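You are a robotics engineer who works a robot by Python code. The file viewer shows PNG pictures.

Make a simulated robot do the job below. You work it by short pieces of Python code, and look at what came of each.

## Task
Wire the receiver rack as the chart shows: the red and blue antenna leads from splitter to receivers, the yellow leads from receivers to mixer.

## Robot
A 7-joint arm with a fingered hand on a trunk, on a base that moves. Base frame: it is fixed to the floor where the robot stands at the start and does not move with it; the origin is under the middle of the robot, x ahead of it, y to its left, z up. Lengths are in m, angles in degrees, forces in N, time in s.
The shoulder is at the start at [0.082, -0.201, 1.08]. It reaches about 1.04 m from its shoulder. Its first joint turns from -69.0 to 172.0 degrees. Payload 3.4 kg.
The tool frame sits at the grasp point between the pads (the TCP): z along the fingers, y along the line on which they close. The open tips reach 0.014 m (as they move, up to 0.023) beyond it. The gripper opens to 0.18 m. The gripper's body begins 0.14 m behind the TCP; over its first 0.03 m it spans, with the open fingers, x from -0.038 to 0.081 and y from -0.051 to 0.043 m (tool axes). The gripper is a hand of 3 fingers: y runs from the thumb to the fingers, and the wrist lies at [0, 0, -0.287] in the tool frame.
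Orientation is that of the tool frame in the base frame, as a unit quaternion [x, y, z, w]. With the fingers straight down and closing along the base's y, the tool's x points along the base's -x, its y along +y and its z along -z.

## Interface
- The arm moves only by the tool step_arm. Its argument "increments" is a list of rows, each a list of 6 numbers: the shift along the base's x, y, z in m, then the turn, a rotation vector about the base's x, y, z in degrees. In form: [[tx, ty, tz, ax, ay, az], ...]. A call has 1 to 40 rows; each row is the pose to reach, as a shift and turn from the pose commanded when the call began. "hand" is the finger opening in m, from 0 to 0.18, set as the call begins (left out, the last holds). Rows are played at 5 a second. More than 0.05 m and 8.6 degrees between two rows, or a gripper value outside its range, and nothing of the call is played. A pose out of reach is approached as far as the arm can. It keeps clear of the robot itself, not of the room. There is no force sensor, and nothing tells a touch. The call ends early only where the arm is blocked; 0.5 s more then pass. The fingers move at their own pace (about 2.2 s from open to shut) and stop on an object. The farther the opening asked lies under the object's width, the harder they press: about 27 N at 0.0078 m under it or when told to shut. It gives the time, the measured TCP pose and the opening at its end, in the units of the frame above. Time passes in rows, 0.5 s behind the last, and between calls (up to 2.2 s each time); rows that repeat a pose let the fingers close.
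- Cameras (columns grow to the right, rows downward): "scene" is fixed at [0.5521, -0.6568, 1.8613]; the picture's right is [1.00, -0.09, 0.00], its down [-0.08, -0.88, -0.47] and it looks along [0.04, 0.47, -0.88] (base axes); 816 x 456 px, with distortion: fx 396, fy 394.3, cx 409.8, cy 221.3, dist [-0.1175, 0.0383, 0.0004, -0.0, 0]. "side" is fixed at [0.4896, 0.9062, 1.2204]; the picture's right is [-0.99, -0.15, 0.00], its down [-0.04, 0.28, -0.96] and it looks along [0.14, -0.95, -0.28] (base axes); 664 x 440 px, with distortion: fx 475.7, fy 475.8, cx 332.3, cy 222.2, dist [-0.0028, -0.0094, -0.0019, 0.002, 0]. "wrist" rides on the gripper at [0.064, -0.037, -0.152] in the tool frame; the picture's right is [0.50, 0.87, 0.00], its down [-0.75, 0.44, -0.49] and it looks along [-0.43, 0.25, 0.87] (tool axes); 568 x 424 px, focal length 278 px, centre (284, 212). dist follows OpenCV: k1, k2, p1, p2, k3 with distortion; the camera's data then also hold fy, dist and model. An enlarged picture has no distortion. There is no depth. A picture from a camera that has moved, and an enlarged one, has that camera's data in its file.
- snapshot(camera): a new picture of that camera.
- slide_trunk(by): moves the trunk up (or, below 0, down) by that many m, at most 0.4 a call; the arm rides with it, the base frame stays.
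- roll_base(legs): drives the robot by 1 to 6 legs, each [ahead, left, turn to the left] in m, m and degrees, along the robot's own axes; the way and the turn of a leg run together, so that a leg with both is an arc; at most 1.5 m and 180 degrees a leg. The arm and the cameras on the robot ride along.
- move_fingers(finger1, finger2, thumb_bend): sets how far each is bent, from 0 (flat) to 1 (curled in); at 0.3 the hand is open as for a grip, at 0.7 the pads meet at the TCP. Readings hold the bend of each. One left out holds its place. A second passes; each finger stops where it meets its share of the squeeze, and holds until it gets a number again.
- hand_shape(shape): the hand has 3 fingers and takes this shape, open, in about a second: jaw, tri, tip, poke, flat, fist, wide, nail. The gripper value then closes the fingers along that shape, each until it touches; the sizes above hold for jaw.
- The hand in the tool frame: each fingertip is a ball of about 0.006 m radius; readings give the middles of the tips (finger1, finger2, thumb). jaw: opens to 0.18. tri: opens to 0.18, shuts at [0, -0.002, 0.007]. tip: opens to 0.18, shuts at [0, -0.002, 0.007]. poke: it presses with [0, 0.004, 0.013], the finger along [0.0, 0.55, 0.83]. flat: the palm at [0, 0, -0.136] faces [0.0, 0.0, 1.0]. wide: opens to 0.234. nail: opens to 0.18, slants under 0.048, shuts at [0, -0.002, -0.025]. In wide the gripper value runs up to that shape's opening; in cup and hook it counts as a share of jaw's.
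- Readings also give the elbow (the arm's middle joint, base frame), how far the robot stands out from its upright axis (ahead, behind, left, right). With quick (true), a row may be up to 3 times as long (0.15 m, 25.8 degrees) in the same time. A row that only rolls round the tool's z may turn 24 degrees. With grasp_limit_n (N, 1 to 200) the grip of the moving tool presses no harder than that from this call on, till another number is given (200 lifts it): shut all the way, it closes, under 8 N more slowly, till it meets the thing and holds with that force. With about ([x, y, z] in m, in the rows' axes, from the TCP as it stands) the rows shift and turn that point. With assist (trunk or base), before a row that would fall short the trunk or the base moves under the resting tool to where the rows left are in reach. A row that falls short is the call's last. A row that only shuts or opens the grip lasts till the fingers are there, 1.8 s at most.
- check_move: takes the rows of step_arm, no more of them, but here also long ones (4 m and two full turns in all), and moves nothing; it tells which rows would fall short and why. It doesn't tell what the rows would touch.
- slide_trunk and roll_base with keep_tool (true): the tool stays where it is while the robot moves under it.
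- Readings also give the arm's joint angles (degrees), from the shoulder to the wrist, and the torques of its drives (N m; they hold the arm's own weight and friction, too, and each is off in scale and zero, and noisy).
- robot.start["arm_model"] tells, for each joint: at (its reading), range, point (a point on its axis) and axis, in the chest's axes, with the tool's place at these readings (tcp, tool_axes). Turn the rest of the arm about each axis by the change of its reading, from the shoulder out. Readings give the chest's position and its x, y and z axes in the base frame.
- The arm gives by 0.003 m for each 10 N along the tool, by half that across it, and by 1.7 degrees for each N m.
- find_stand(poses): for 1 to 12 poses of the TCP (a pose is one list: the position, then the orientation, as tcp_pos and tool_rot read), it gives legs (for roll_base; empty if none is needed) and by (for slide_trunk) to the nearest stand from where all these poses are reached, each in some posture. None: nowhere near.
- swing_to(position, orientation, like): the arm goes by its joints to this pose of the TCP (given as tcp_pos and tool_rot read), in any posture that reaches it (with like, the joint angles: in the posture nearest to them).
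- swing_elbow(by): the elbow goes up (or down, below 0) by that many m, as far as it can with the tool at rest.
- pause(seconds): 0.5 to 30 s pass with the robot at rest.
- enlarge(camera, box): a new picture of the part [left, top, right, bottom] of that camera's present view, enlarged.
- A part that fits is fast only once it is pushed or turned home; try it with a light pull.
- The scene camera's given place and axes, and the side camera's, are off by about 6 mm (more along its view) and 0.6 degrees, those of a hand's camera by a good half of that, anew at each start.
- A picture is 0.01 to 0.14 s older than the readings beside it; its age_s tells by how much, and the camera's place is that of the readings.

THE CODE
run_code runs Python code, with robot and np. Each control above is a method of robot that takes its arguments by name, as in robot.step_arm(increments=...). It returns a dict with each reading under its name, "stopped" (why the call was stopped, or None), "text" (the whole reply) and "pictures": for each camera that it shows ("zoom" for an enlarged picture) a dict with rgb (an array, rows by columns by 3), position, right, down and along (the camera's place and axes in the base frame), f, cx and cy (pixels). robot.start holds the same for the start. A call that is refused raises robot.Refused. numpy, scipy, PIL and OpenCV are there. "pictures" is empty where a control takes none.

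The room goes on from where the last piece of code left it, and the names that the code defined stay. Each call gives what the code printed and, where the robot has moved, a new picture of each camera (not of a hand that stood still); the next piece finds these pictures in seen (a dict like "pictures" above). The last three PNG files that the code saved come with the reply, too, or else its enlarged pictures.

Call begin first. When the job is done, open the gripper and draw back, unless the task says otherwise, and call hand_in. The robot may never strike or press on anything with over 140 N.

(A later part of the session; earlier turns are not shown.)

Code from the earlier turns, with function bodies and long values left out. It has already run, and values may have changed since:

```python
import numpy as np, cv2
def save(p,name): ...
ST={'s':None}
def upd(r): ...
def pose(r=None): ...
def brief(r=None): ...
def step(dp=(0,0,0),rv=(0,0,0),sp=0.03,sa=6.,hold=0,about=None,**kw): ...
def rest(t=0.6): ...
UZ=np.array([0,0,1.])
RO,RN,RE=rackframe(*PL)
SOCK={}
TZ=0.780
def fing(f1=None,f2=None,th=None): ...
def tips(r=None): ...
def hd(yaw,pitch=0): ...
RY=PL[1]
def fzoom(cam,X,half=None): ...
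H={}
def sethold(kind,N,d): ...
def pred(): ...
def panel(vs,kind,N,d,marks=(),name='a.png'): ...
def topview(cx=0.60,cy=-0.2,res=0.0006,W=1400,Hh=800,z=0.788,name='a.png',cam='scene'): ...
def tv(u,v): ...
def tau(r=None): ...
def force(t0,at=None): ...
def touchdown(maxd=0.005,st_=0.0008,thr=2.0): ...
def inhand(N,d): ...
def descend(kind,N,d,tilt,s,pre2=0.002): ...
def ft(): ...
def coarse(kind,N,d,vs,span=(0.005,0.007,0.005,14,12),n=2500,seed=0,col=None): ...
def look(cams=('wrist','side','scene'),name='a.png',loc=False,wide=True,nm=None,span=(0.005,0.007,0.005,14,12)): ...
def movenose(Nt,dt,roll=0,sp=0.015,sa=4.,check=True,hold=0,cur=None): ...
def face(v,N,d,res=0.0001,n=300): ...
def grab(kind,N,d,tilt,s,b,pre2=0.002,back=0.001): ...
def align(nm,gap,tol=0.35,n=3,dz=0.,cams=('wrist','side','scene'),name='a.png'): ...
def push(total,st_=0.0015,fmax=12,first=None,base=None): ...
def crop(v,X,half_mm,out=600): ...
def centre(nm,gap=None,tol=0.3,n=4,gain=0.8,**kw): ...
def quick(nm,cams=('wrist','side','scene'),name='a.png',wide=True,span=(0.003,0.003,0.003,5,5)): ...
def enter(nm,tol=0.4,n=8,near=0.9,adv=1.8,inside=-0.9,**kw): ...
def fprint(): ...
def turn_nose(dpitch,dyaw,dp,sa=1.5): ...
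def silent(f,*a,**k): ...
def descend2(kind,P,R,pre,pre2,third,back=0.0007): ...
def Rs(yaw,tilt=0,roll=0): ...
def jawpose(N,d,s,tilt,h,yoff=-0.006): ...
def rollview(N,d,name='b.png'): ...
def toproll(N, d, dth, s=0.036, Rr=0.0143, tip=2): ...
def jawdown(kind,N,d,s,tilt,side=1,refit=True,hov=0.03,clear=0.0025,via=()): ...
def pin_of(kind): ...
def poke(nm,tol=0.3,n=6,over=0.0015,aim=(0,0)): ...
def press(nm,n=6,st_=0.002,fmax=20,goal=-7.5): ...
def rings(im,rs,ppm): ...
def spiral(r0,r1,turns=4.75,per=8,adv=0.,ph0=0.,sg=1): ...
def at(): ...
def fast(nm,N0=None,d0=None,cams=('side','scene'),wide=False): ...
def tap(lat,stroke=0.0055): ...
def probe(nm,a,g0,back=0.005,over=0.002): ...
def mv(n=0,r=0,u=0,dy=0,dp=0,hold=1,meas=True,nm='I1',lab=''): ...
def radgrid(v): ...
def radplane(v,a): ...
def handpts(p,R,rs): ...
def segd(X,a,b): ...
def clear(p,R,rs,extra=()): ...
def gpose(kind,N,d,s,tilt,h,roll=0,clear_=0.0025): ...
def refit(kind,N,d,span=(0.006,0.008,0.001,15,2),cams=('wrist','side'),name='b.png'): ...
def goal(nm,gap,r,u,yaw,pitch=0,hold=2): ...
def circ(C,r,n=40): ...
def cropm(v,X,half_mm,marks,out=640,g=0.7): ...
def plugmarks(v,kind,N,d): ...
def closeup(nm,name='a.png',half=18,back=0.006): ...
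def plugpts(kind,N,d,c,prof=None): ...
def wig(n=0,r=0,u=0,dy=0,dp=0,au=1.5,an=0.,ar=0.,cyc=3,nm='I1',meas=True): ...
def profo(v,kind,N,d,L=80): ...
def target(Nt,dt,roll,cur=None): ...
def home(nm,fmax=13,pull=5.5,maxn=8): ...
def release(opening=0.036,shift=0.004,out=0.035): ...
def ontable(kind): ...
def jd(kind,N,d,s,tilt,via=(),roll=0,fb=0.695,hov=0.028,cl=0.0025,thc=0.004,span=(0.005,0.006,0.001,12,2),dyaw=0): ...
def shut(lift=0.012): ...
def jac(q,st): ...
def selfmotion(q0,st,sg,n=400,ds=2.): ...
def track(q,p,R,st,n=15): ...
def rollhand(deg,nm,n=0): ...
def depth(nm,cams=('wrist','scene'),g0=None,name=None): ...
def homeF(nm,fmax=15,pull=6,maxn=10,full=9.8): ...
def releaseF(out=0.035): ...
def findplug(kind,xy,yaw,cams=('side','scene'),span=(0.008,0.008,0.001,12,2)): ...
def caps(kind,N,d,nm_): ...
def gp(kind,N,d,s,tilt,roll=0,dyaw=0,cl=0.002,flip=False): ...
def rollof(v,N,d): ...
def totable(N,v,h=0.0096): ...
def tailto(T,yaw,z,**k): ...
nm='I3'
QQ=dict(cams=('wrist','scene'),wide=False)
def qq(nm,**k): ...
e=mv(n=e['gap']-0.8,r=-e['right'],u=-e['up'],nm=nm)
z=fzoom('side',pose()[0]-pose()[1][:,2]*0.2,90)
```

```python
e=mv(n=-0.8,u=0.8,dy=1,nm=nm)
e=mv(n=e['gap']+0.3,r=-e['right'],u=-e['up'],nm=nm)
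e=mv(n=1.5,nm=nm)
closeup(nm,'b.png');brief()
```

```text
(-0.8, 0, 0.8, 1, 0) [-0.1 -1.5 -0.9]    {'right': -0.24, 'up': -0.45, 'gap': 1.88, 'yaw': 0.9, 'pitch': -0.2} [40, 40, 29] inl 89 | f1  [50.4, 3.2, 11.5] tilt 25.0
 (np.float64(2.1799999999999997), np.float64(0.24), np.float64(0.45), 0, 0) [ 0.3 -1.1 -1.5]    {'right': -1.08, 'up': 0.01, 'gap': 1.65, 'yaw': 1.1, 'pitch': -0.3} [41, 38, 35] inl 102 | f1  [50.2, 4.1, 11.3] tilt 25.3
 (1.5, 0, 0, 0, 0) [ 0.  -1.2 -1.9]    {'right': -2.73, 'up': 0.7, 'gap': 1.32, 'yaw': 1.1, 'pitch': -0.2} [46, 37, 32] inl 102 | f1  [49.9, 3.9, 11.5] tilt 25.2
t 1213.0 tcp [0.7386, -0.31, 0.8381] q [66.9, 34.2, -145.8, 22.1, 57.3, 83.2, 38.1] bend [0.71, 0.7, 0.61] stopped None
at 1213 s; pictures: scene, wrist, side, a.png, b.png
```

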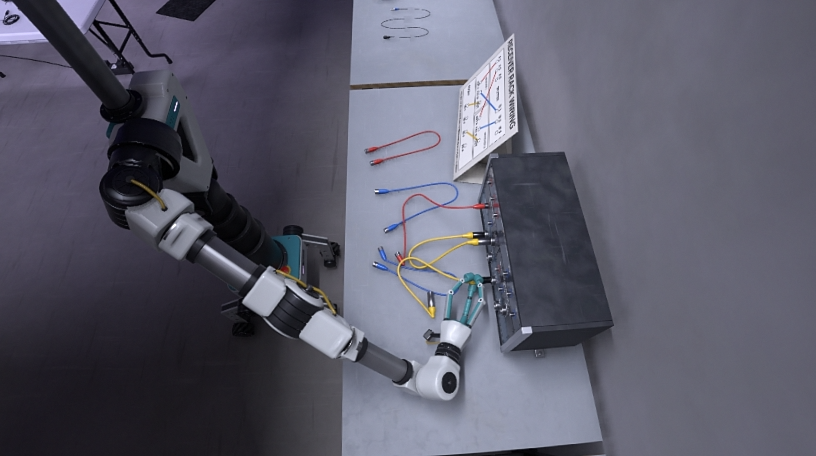

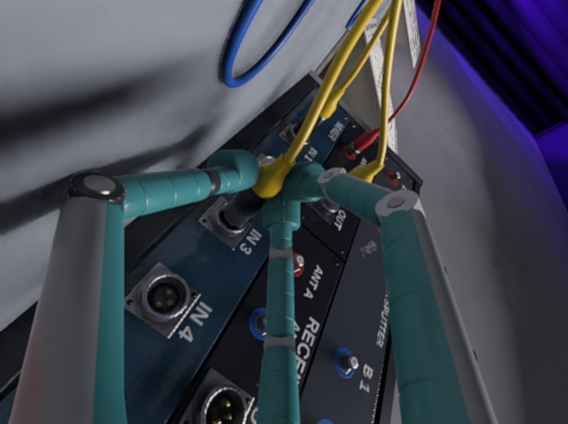

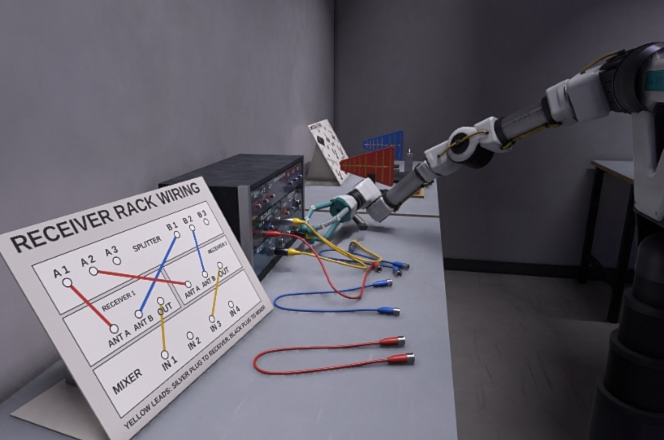

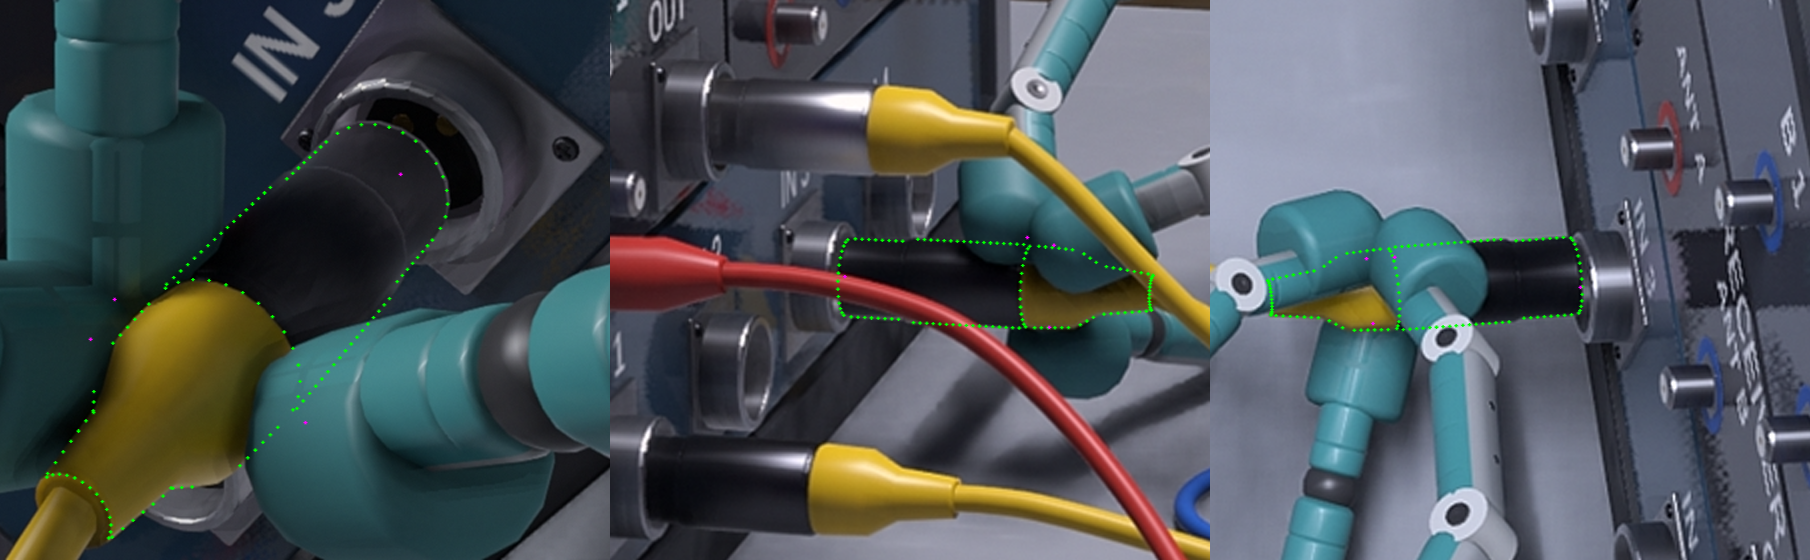

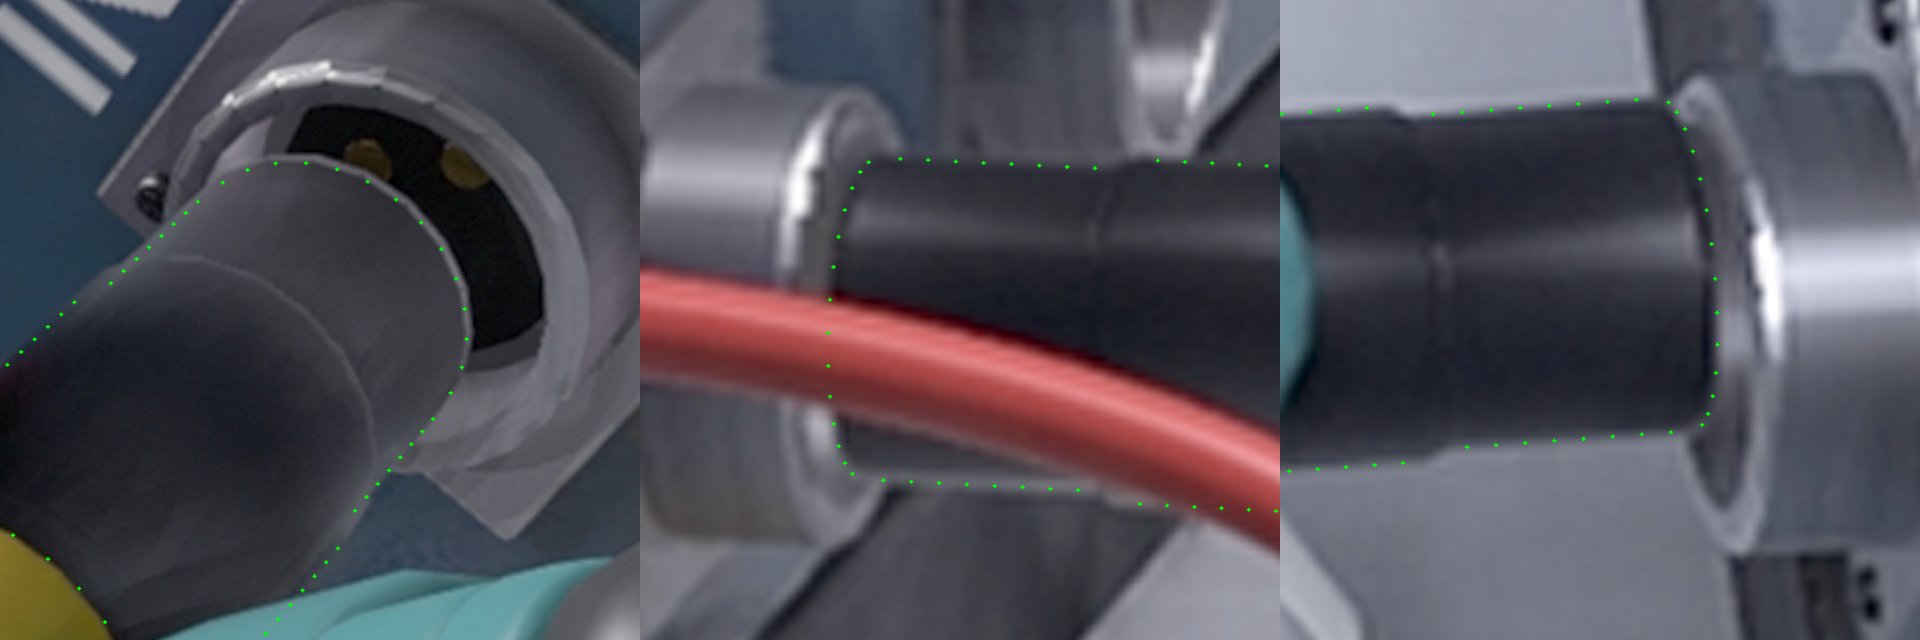

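```python
step(-RN*0.012+UZ*0.004,sp=0.004,hold=1)
r=movenose(SOCK[nm]-RN*0.016+UZ*0.004,hd(RY-12),roll=-16,sp=0.004,sa=3,hold=1);brief();print(ST['s']['elbow'])
r=movenose(SOCK[nm]-RN*0.012,hd(RY-12),roll=-15,sp=0.004,sa=3,hold=2);rest();brief();print(ST['s']['elbow'])
def handroll():
    p,R=pose();N,d=pred();y=R[:,1]-d*(R[:,1]@d);l=np.cross(UZ,d);return round(float(np.degrees(np.arctan2(y@np.cross(d,l/np.linalg.norm(l)),y@l/np.linalg.norm(l)))),1)
e=qq(nm,wide=True);print(handroll())
```

```text
t 1218.6 tcp [0.7264, -0.2973, 0.8428] q [72.8, 60.8, -111.0, 75.5, 19.5, 29.4, 34.5] bend [0.71, 0.7, 0.61] stopped None
[0.2302, -0.524, 1.1452]
t 1221.6 tcp [0.7307, -0.2949, 0.8377] q [88.9, 58.8, -127.5, 79.3, 4.9, 18.7, 49.2] bend [0.71, 0.7, 0.61] stopped None
[0.2537, -0.5181, 1.1959]
    {'right': 0.05, 'up': -2.16, 'gap': 11.72, 'yaw': -12.1, 'pitch': -0.8} [35, 37, 46] inl 95 | f1  [49.8, 9.3, 9.6] tilt 25.4
44.9
at 1222 s; pictures: scene, wrist, side, a.png
```

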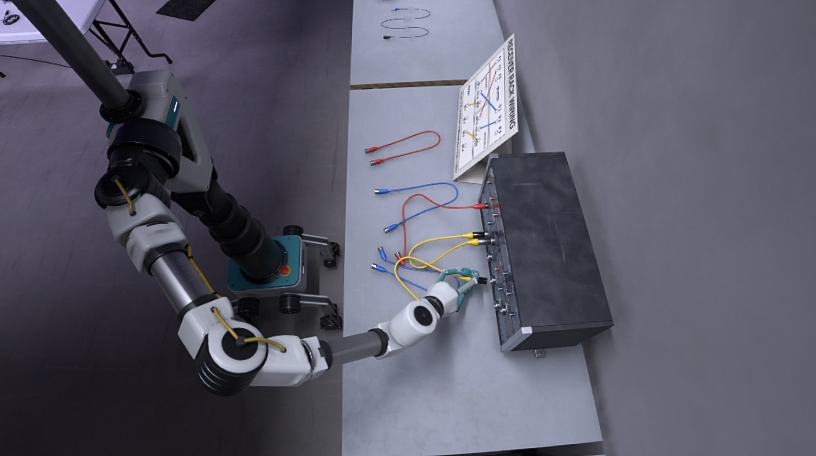

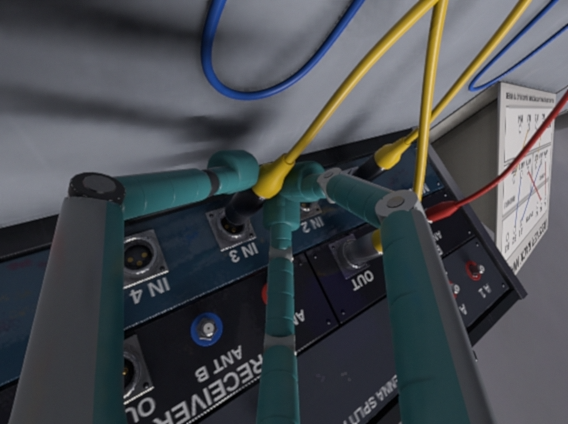

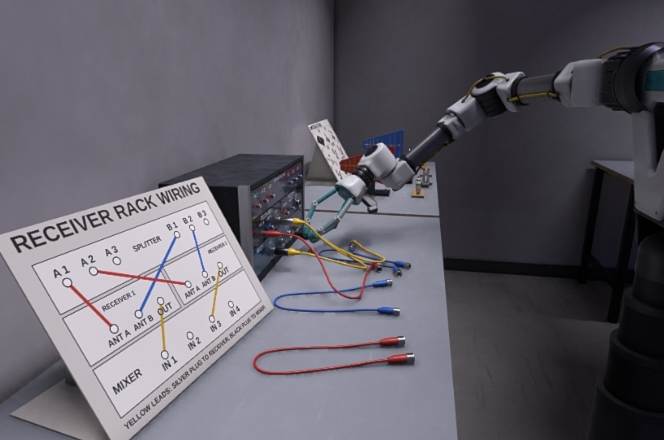

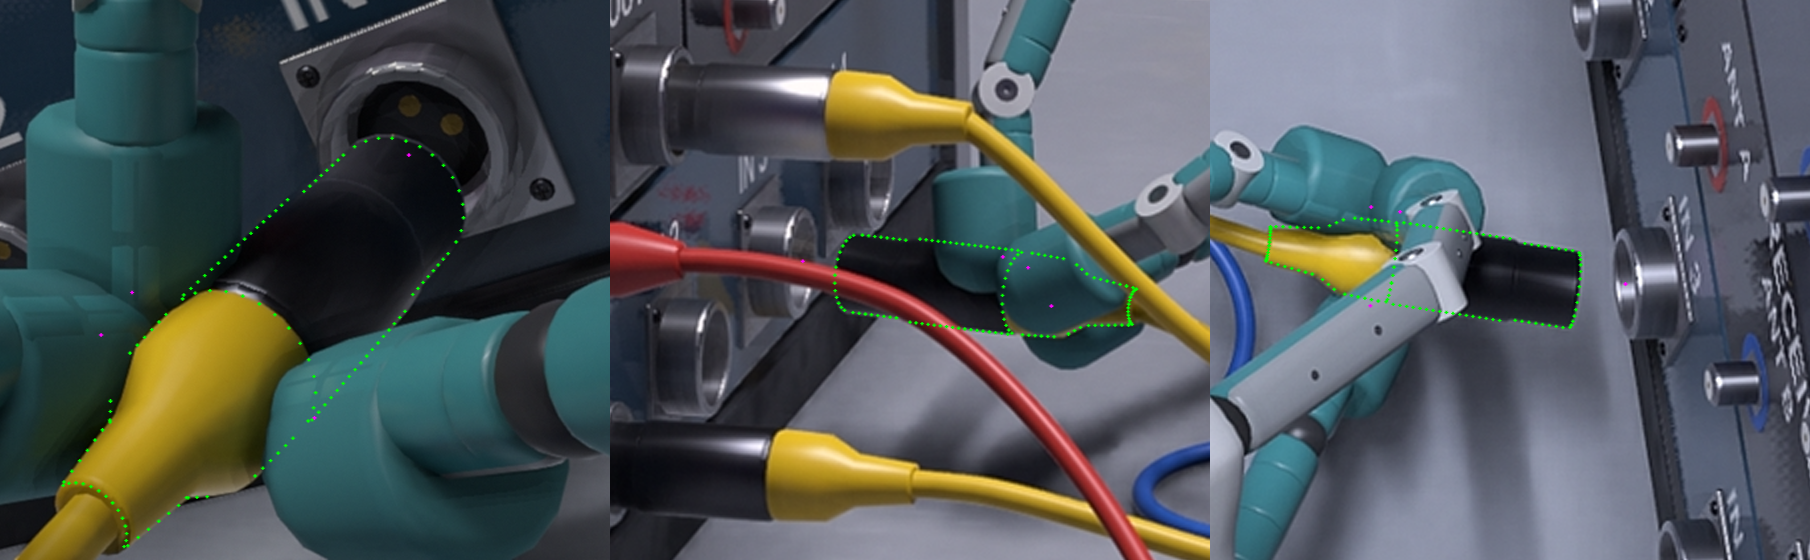

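```python
step(-RN*0.006+UZ*0.004,sp=0.004,hold=1)
r=upd(robot.swing_elbow(by=-0.16));brief();print(ST['s']['elbow'])
e=qq(nm,wide=True)
def probe(side=-1):
    e=silent(goal,nm,4,-side*1.6,0,side*12);e=silent(goal,nm,2.2,-side*1.6,0,side*12);H['t0']=tau()
    e=silent(mv,n=e['gap']-0.6,u=-e['up'],r=-side*1.6-e['right'],nm=nm)
    print('roll',handroll(),end=' ');e=mv(r=side*3.2,n=e['gap']-0.6,nm=nm)
    silent(mv,n=-4,r=-side*3.2,nm=nm);return e
e=probe()
```

```text
t 1225.7 tcp [0.7234, -0.2945, 0.8407] q [39.6, 52.8, -41.2, 69.0, -75.4, 45.5, 94.5] bend [0.71, 0.7, 0.61] stopped None
[0.2053, -0.4947, 1.0444]
    {'right': -0.83, 'up': 2.29, 'gap': 18.01, 'yaw': -11.6, 'pitch': -1.2} [37, 34, 43] inl 101 | f1  [50.5, 8.9, 8.1] tilt 26.1
roll 44.9  (np.float64(0.61), -3.2, 0, 0, 0) [1.7 1.2 0.2]    {'right': 1.18, 'up': -0.11, 'gap': 0.35, 'yaw': -14.4, 'pitch': 0.5} [49, 19, 36] inl 89 | f1  [50.6, 7.9, 9.5] tilt 23.1
at 1236 s; pictures: scene, wrist, side, a.png
```

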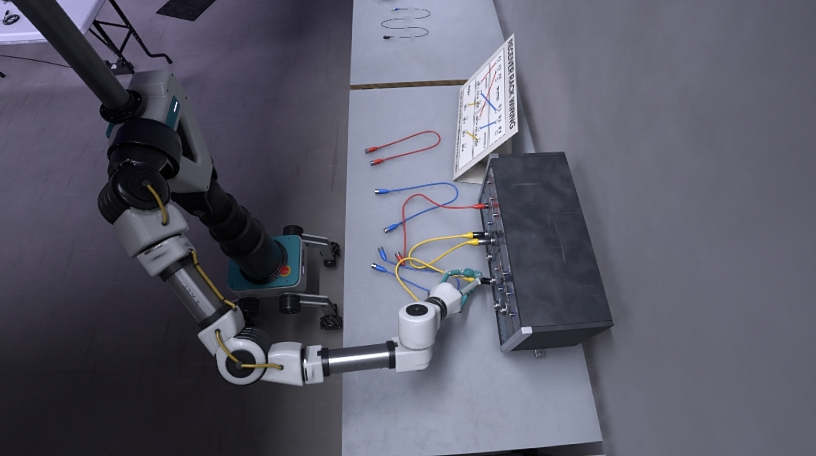

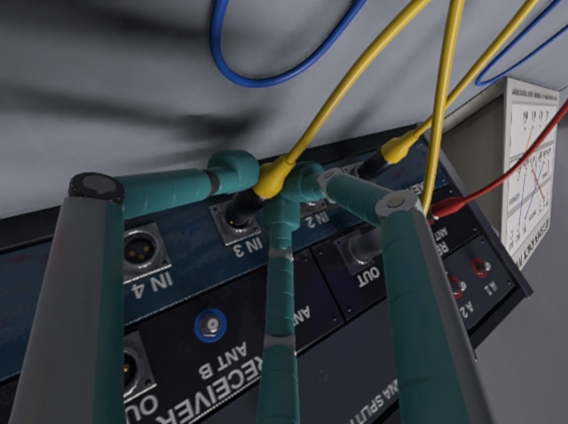

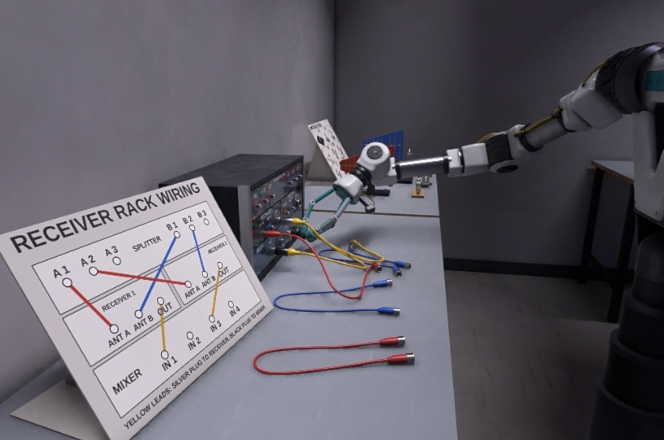

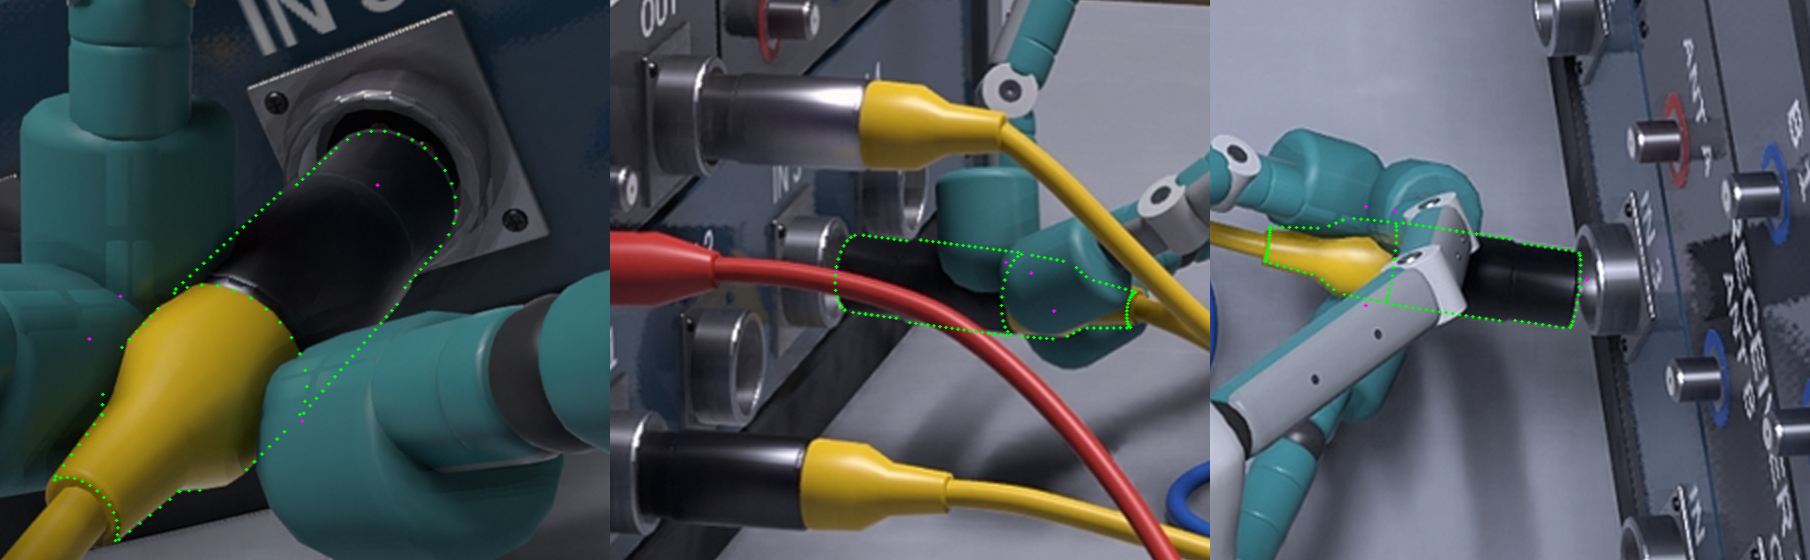

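```python
for ro in (37,29,21,13,5,-3,-11,-17):
    dr=ro-handroll()
    p,R=target(SOCK[nm]-RN*0.0005,hd(RY-12),dr);c=clear(p,R,(0.003,0.005,0.02))
    if min(v for k,v in c.items() if not k.endswith('c'))<5: print(ro,c);break
    movenose(SOCK[nm]-RN*0.005+RE*0.0016,hd(RY-12),roll=dr,sp=0.004,sa=3,hold=1)
    QQ['cams']=('wrist','side','scene') if ro>25 else ('wrist','scene')
    silent(qq,nm);e=probe()
brief();print(clear(*pose(),(0.003,0.005,0.02)))
```

```text
roll 37.3  (np.float64(0.44000000000000006), -3.2, 0, 0, 0) [1.3 1.5 0.2]    {'right': 0.28, 'up': -0.34, 'gap': 0.88, 'yaw': -13.7, 'pitch': -0.3} [37, 30, 49] inl 95 | f1  [49.4, 9.7, 6.2] tilt 24.5
roll 28.6  (np.float64(0.17000000000000004), -3.2, 0, 0, 0) [ 1.1  1.4 -0.3]    {'right': -0.14, 'up': 0.15, 'gap': 0.47, 'yaw': -12.0, 'pitch': 0.3} [24, 16, 34] inl 57 | f1  [49.8, 13.9, 5.9] tilt 25.9
roll 21.3  (np.float64(0.36), -3.2, 0, 0, 0) [0.9 1.1 0.5]    {'right': 0.37, 'up': 0.2, 'gap': 0.96, 'yaw': -13.7, 'pitch': 0.8} [47, 42] inl 77 | f1  [50.5, 11.8, 4.2] tilt 24.1
roll 12.8  (np.float64(0.030000000000000027), -3.2, 0, 0, 0) [1.9 1.4 0.6]    {'right': 0.74, 'up': 0.18, 'gap': 0.99, 'yaw': -14.3, 'pitch': -0.1} [40, 40] inl 73 | f1  [51.4, 12.3, 3.9] tilt 25.0
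roll 5.1  (np.float64(-0.09999999999999998), -3.2, 0, 0, 0) [1.6 1.7 0.8]    {'right': 0.79, 'up': 0.08, 'gap': 0.94, 'yaw': -14.9, 'pitch': 0.4} [43, 47] inl 72 | f1  [51.1, 12.2, 1.6] tilt 24.8
roll -2.4  (np.float64(0.08000000000000007), -3.2, 0, 0, 0) [ 0.5  1.2 -0.2]    {'right': 1.22, 'up': 0.19, 'gap': 0.01, 'yaw': -14.2, 'pitch': 0.6} [48, 41] inl 80 | f1  [50.9, 12.1, -0.5] tilt 25.8
roll -11.6  (np.float64(2.77), -3.2, 0, 0, 0) [4.8 1.  1.4]    {'right': -0.87, 'up': -0.5, 'gap': 2.12, 'yaw': -11.7, 'pitch': -3.7} [27, 33] inl 53 | f1  [51.1, 12.7, -1.5] tilt 25.5
-17 {'R1O': 3.9, 'R1Oc': 10.7, 'I3': 27.2, 'I2': 29.2}
t 1306.1 tcp [0.7401, -0.2872, 0.8346] q [71.5, 37.8, -67.9, 68.6, -129.2, 80.6, 122.9] bend [0.71, 0.7, 0.61] stopped None
{'R1O': 15.6, 'R1Oc': 18.4, 'I3': 29.8, 'rack': 31.4}
at 1306 s; pictures: scene, wrist, side, a.png
```

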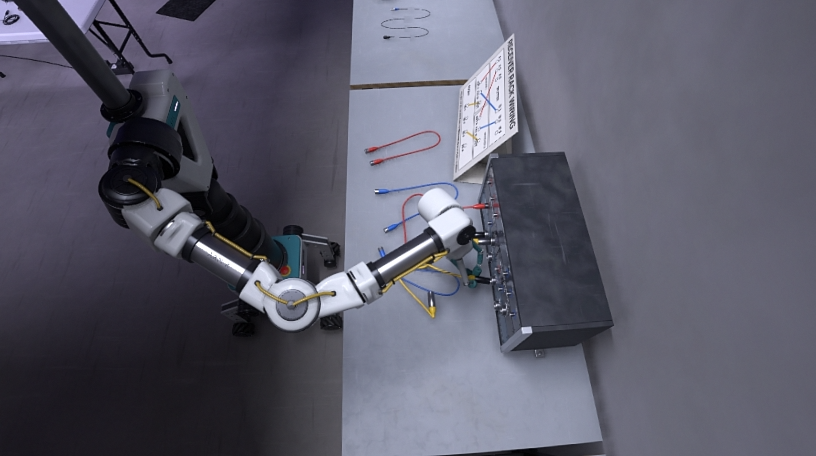

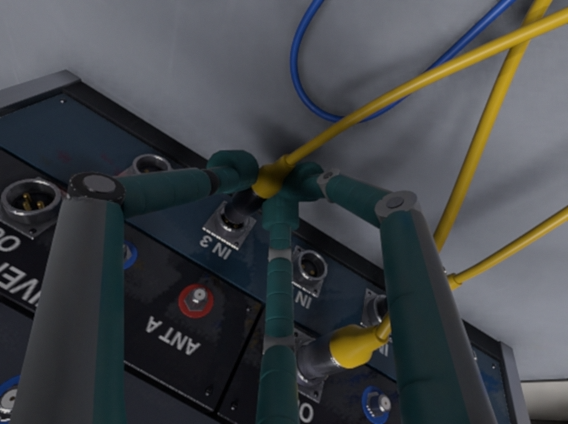

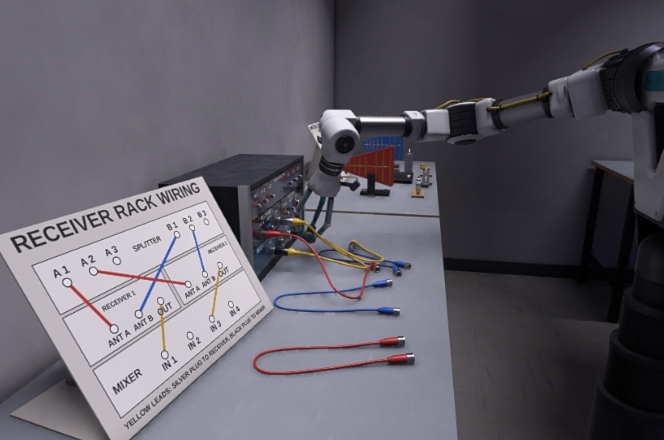

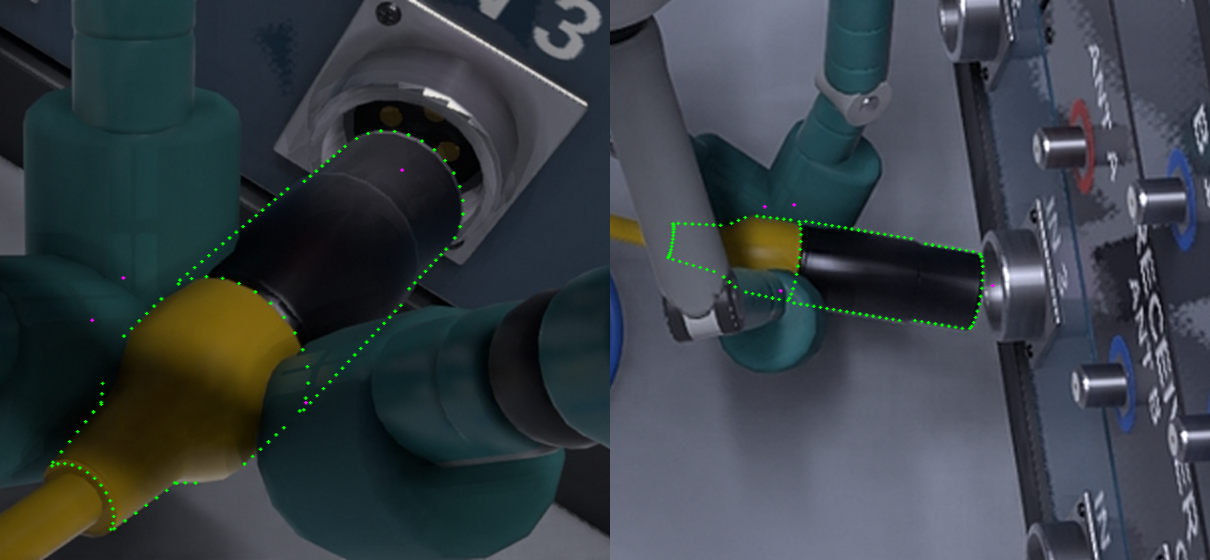

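```python
step(-RN*0.012,sp=0.004)
movenose(np.array([0.765,-0.335,0.822]),hd(-5),roll=18,sp=0.008)
movenose(np.array([0.763,-0.378,0.812]),hd(-5),roll=22-handroll(),sp=0.008,hold=1);rest()
N,d=look(cams=('wrist','scene'),wide=False,name=None);print(handroll(),clear(*pose(),(0.003,0.005,0.02)))
P=handpts(*pose(),(0.003,0.005,0.02));print('table',round(((P[:,2]-P[:,3]).min()-TZ)*1e3,1))
im=topview(0.63,-0.35,0.0005,1100,800,name='a.png')
```

```text
fit N [ 0.7635 -0.3778  0.8124] yaw,pitch [-4.9 -0.8] sd [0.05 0.05 0.09 0.07 0.09] n [46, 34] inl 78
  tips (s,left,up) f1 [50.4, 11.7, 4.3] f2 [43.9, 11.8, 6.2] th [46.4, -11.3, -2.2] rel tilt 26.8 t 1313.1
21.7 {'I4': 47.5, 'R2B': 55.6, 'rack': 60.2, 'R2O': 61.4}
table 16.8
at 1314 s; pictures: scene, wrist, side, a.png
```

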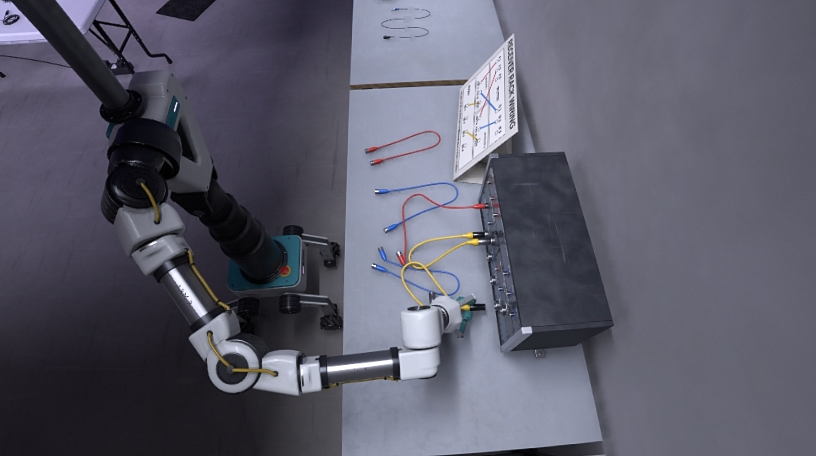

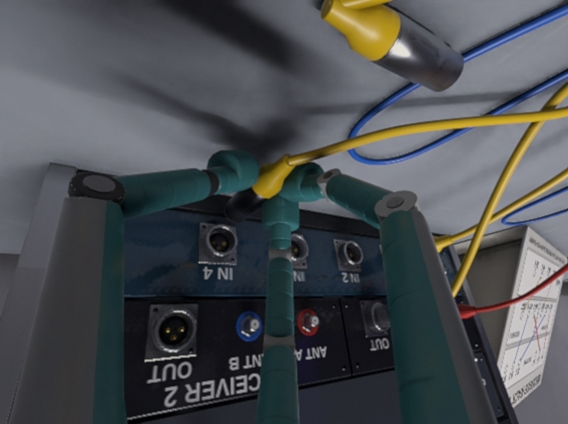

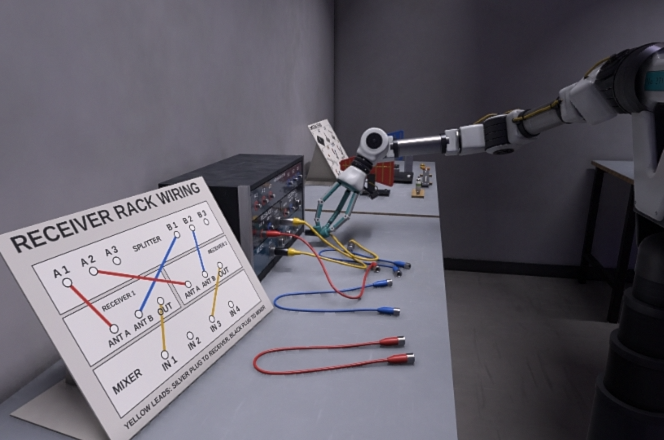

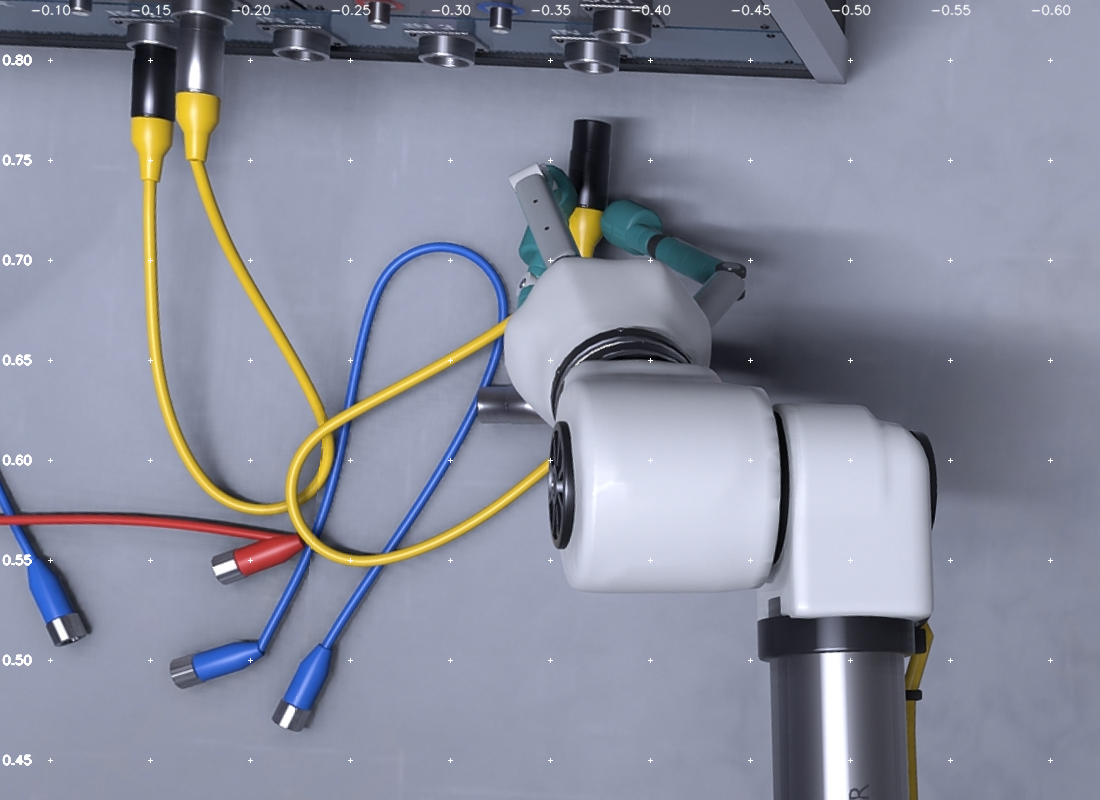

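```python
step([0,0,-0.013],sp=0.004,hold=1);touchdown(0.009);step([0,0,0.001],hold=1)
N,d=pred();print('plug h',N[2]-TZ)
H['t0']=tau()
fing(0.69,0.69,0.585);ft();rest()
step([0,0,0.003],hold=1)
N[2]=TZ+0.0096
N,d=refit('X',N,d,cams=('wrist','scene'));sethold('X',N,d);inhand(N,d)
```

```text
down 9.6 F [ 0.6  0.4 -0.1] tips h [15.4 17.3  8.9]
plug h 0.009943892340795846
  t 1321.4 [0.69, 0.69, 0.6] [[7.4, 4.4, 7.0], [-7.2, 4.0, 7.2], [-0.3, -28.6, 7.4]] pair 33.9 h [16.1 22.4  7.3]
fit N [ 0.7628 -0.3772  0.7893] yaw,pitch [-1.9  0.2] sd [0.07 0.07 0.09 0.11 0.15] n [72, 49] inl 100
  tips (s,left,up) f1 [52.8, 16.9, 7.8] f2 [39.9, 14.7, 13.4] th [43.9, -14.5, -1.7] rel tilt 27.1 t 1323.1
at 1323 s; pictures: scene, wrist, side, b.png
```

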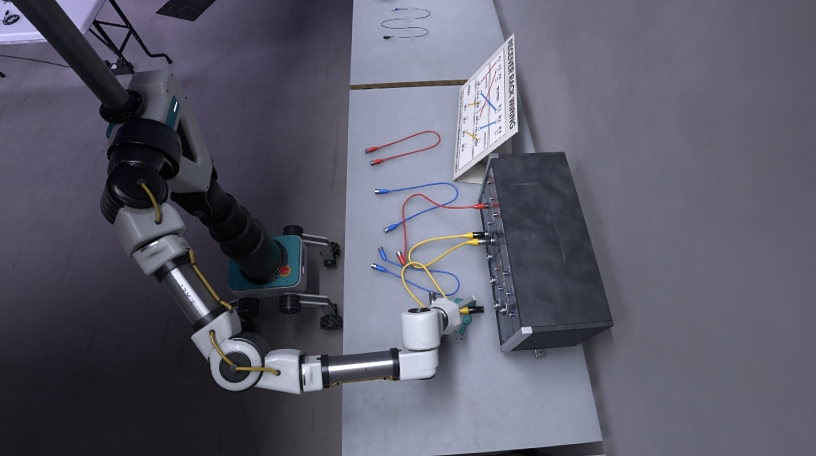

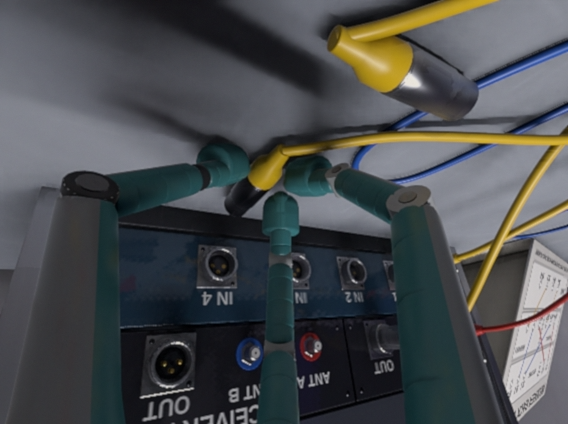

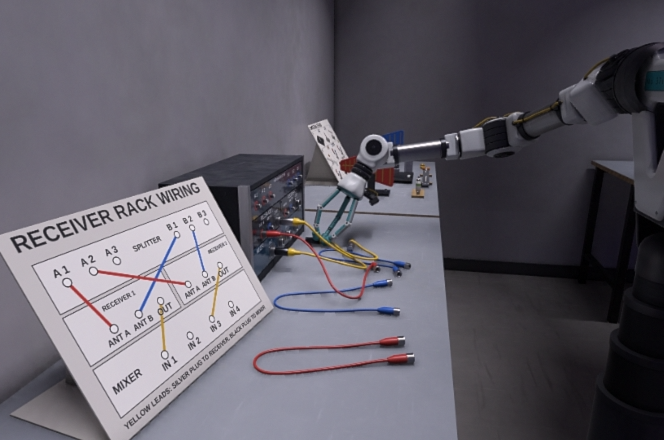

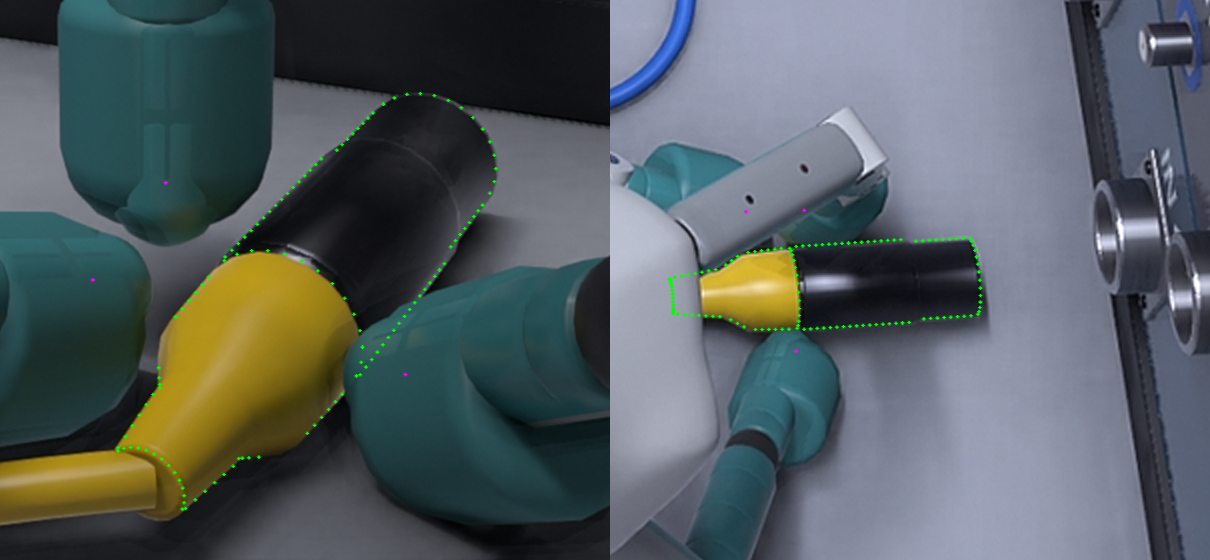

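```python
step([0,0,0.02],sp=0.005)
r=jd('X',N,d,0.041,23,roll=-7,fb=0.685,hov=0.02)
```

```text
t 1328.2 tcp [0.7187, -0.3628, 0.8185] q [66.8, 49.6, -66.6, 73.2, -122.7, 69.8, 114.0] bend [0.68, 0.68, 0.57] stopped None
fit N [ 0.7666 -0.3753  0.7896] yaw,pitch [-0.3 -0. ] sd [10.    0.12  0.7   0.21  0.86] n [20] inl 27
down 3.2 F [ 4.  -1.   3.6] tips h [24.3 26.  27.2]
fit N [ 0.7734 -0.3725  0.7896] yaw,pitch [2.1 0. ] sd [1.02 0.22 0.7  0.51 0.86] n [14] inl 20
  tips (s,left,up) f1 [51.2, 16.2, 14.7] f2 [41.0, 18.9, 16.5] th [48.7, -23.8, 17.6] rel tilt 23.4 t 1334.6
at 1335 s; pictures: scene, wrist, side, b.png, a.png
```

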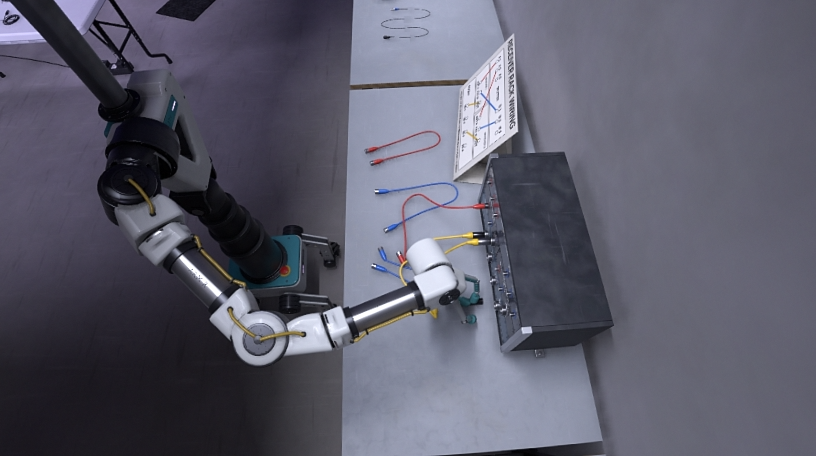

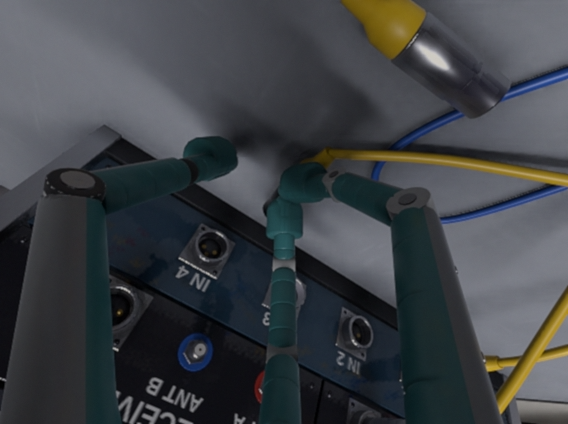

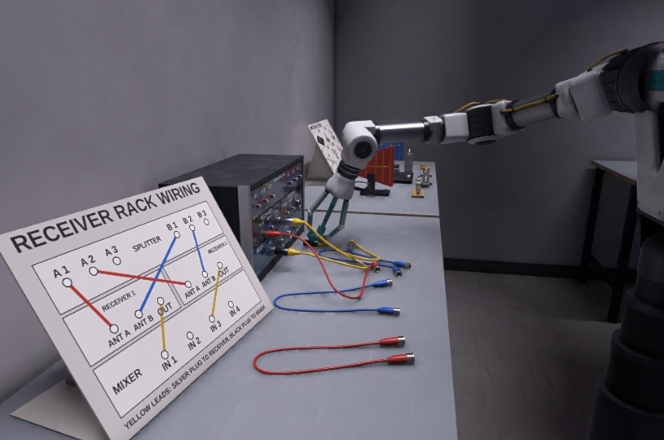

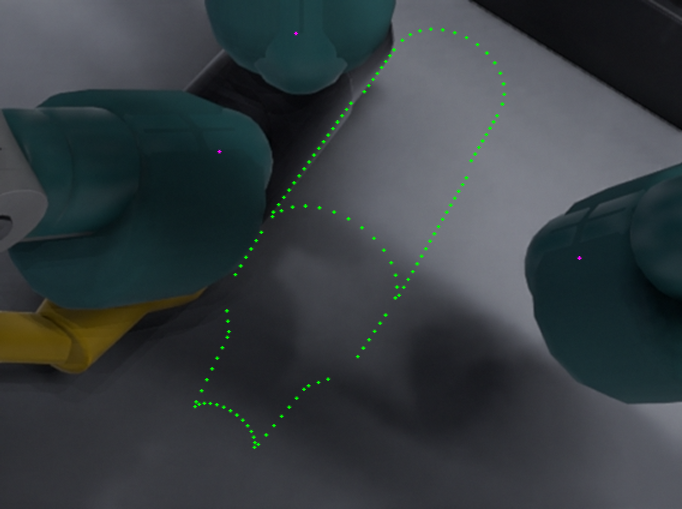

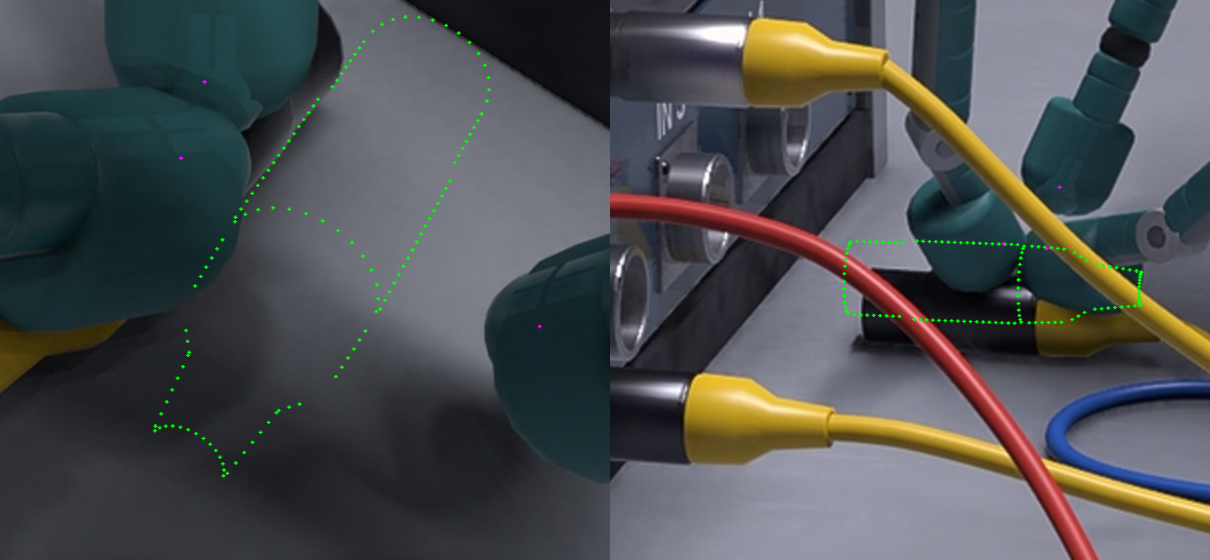

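```python
step([0,0,0.012],sp=0.003);step([-0.0,-0.035,0.035],sp=0.01);rest(1.0)
N,d,vs=findplug('X',(0.765,-0.353),0,cams=('wrist','side','scene'));panel(vs,'X',N,d,[tips()],'b.png')
im=topview(0.66,-0.33,0.0004,1100,800,name='a.png')
```

```text
fit N [ 0.7619 -0.3521  0.7898] yaw,pitch [-2.9  0.2] sd [0.05 0.05 0.05 0.07 0.08] n [48, 72, 25] inl 114
at 1340 s; pictures: scene, wrist, side, b.png, a.png
```

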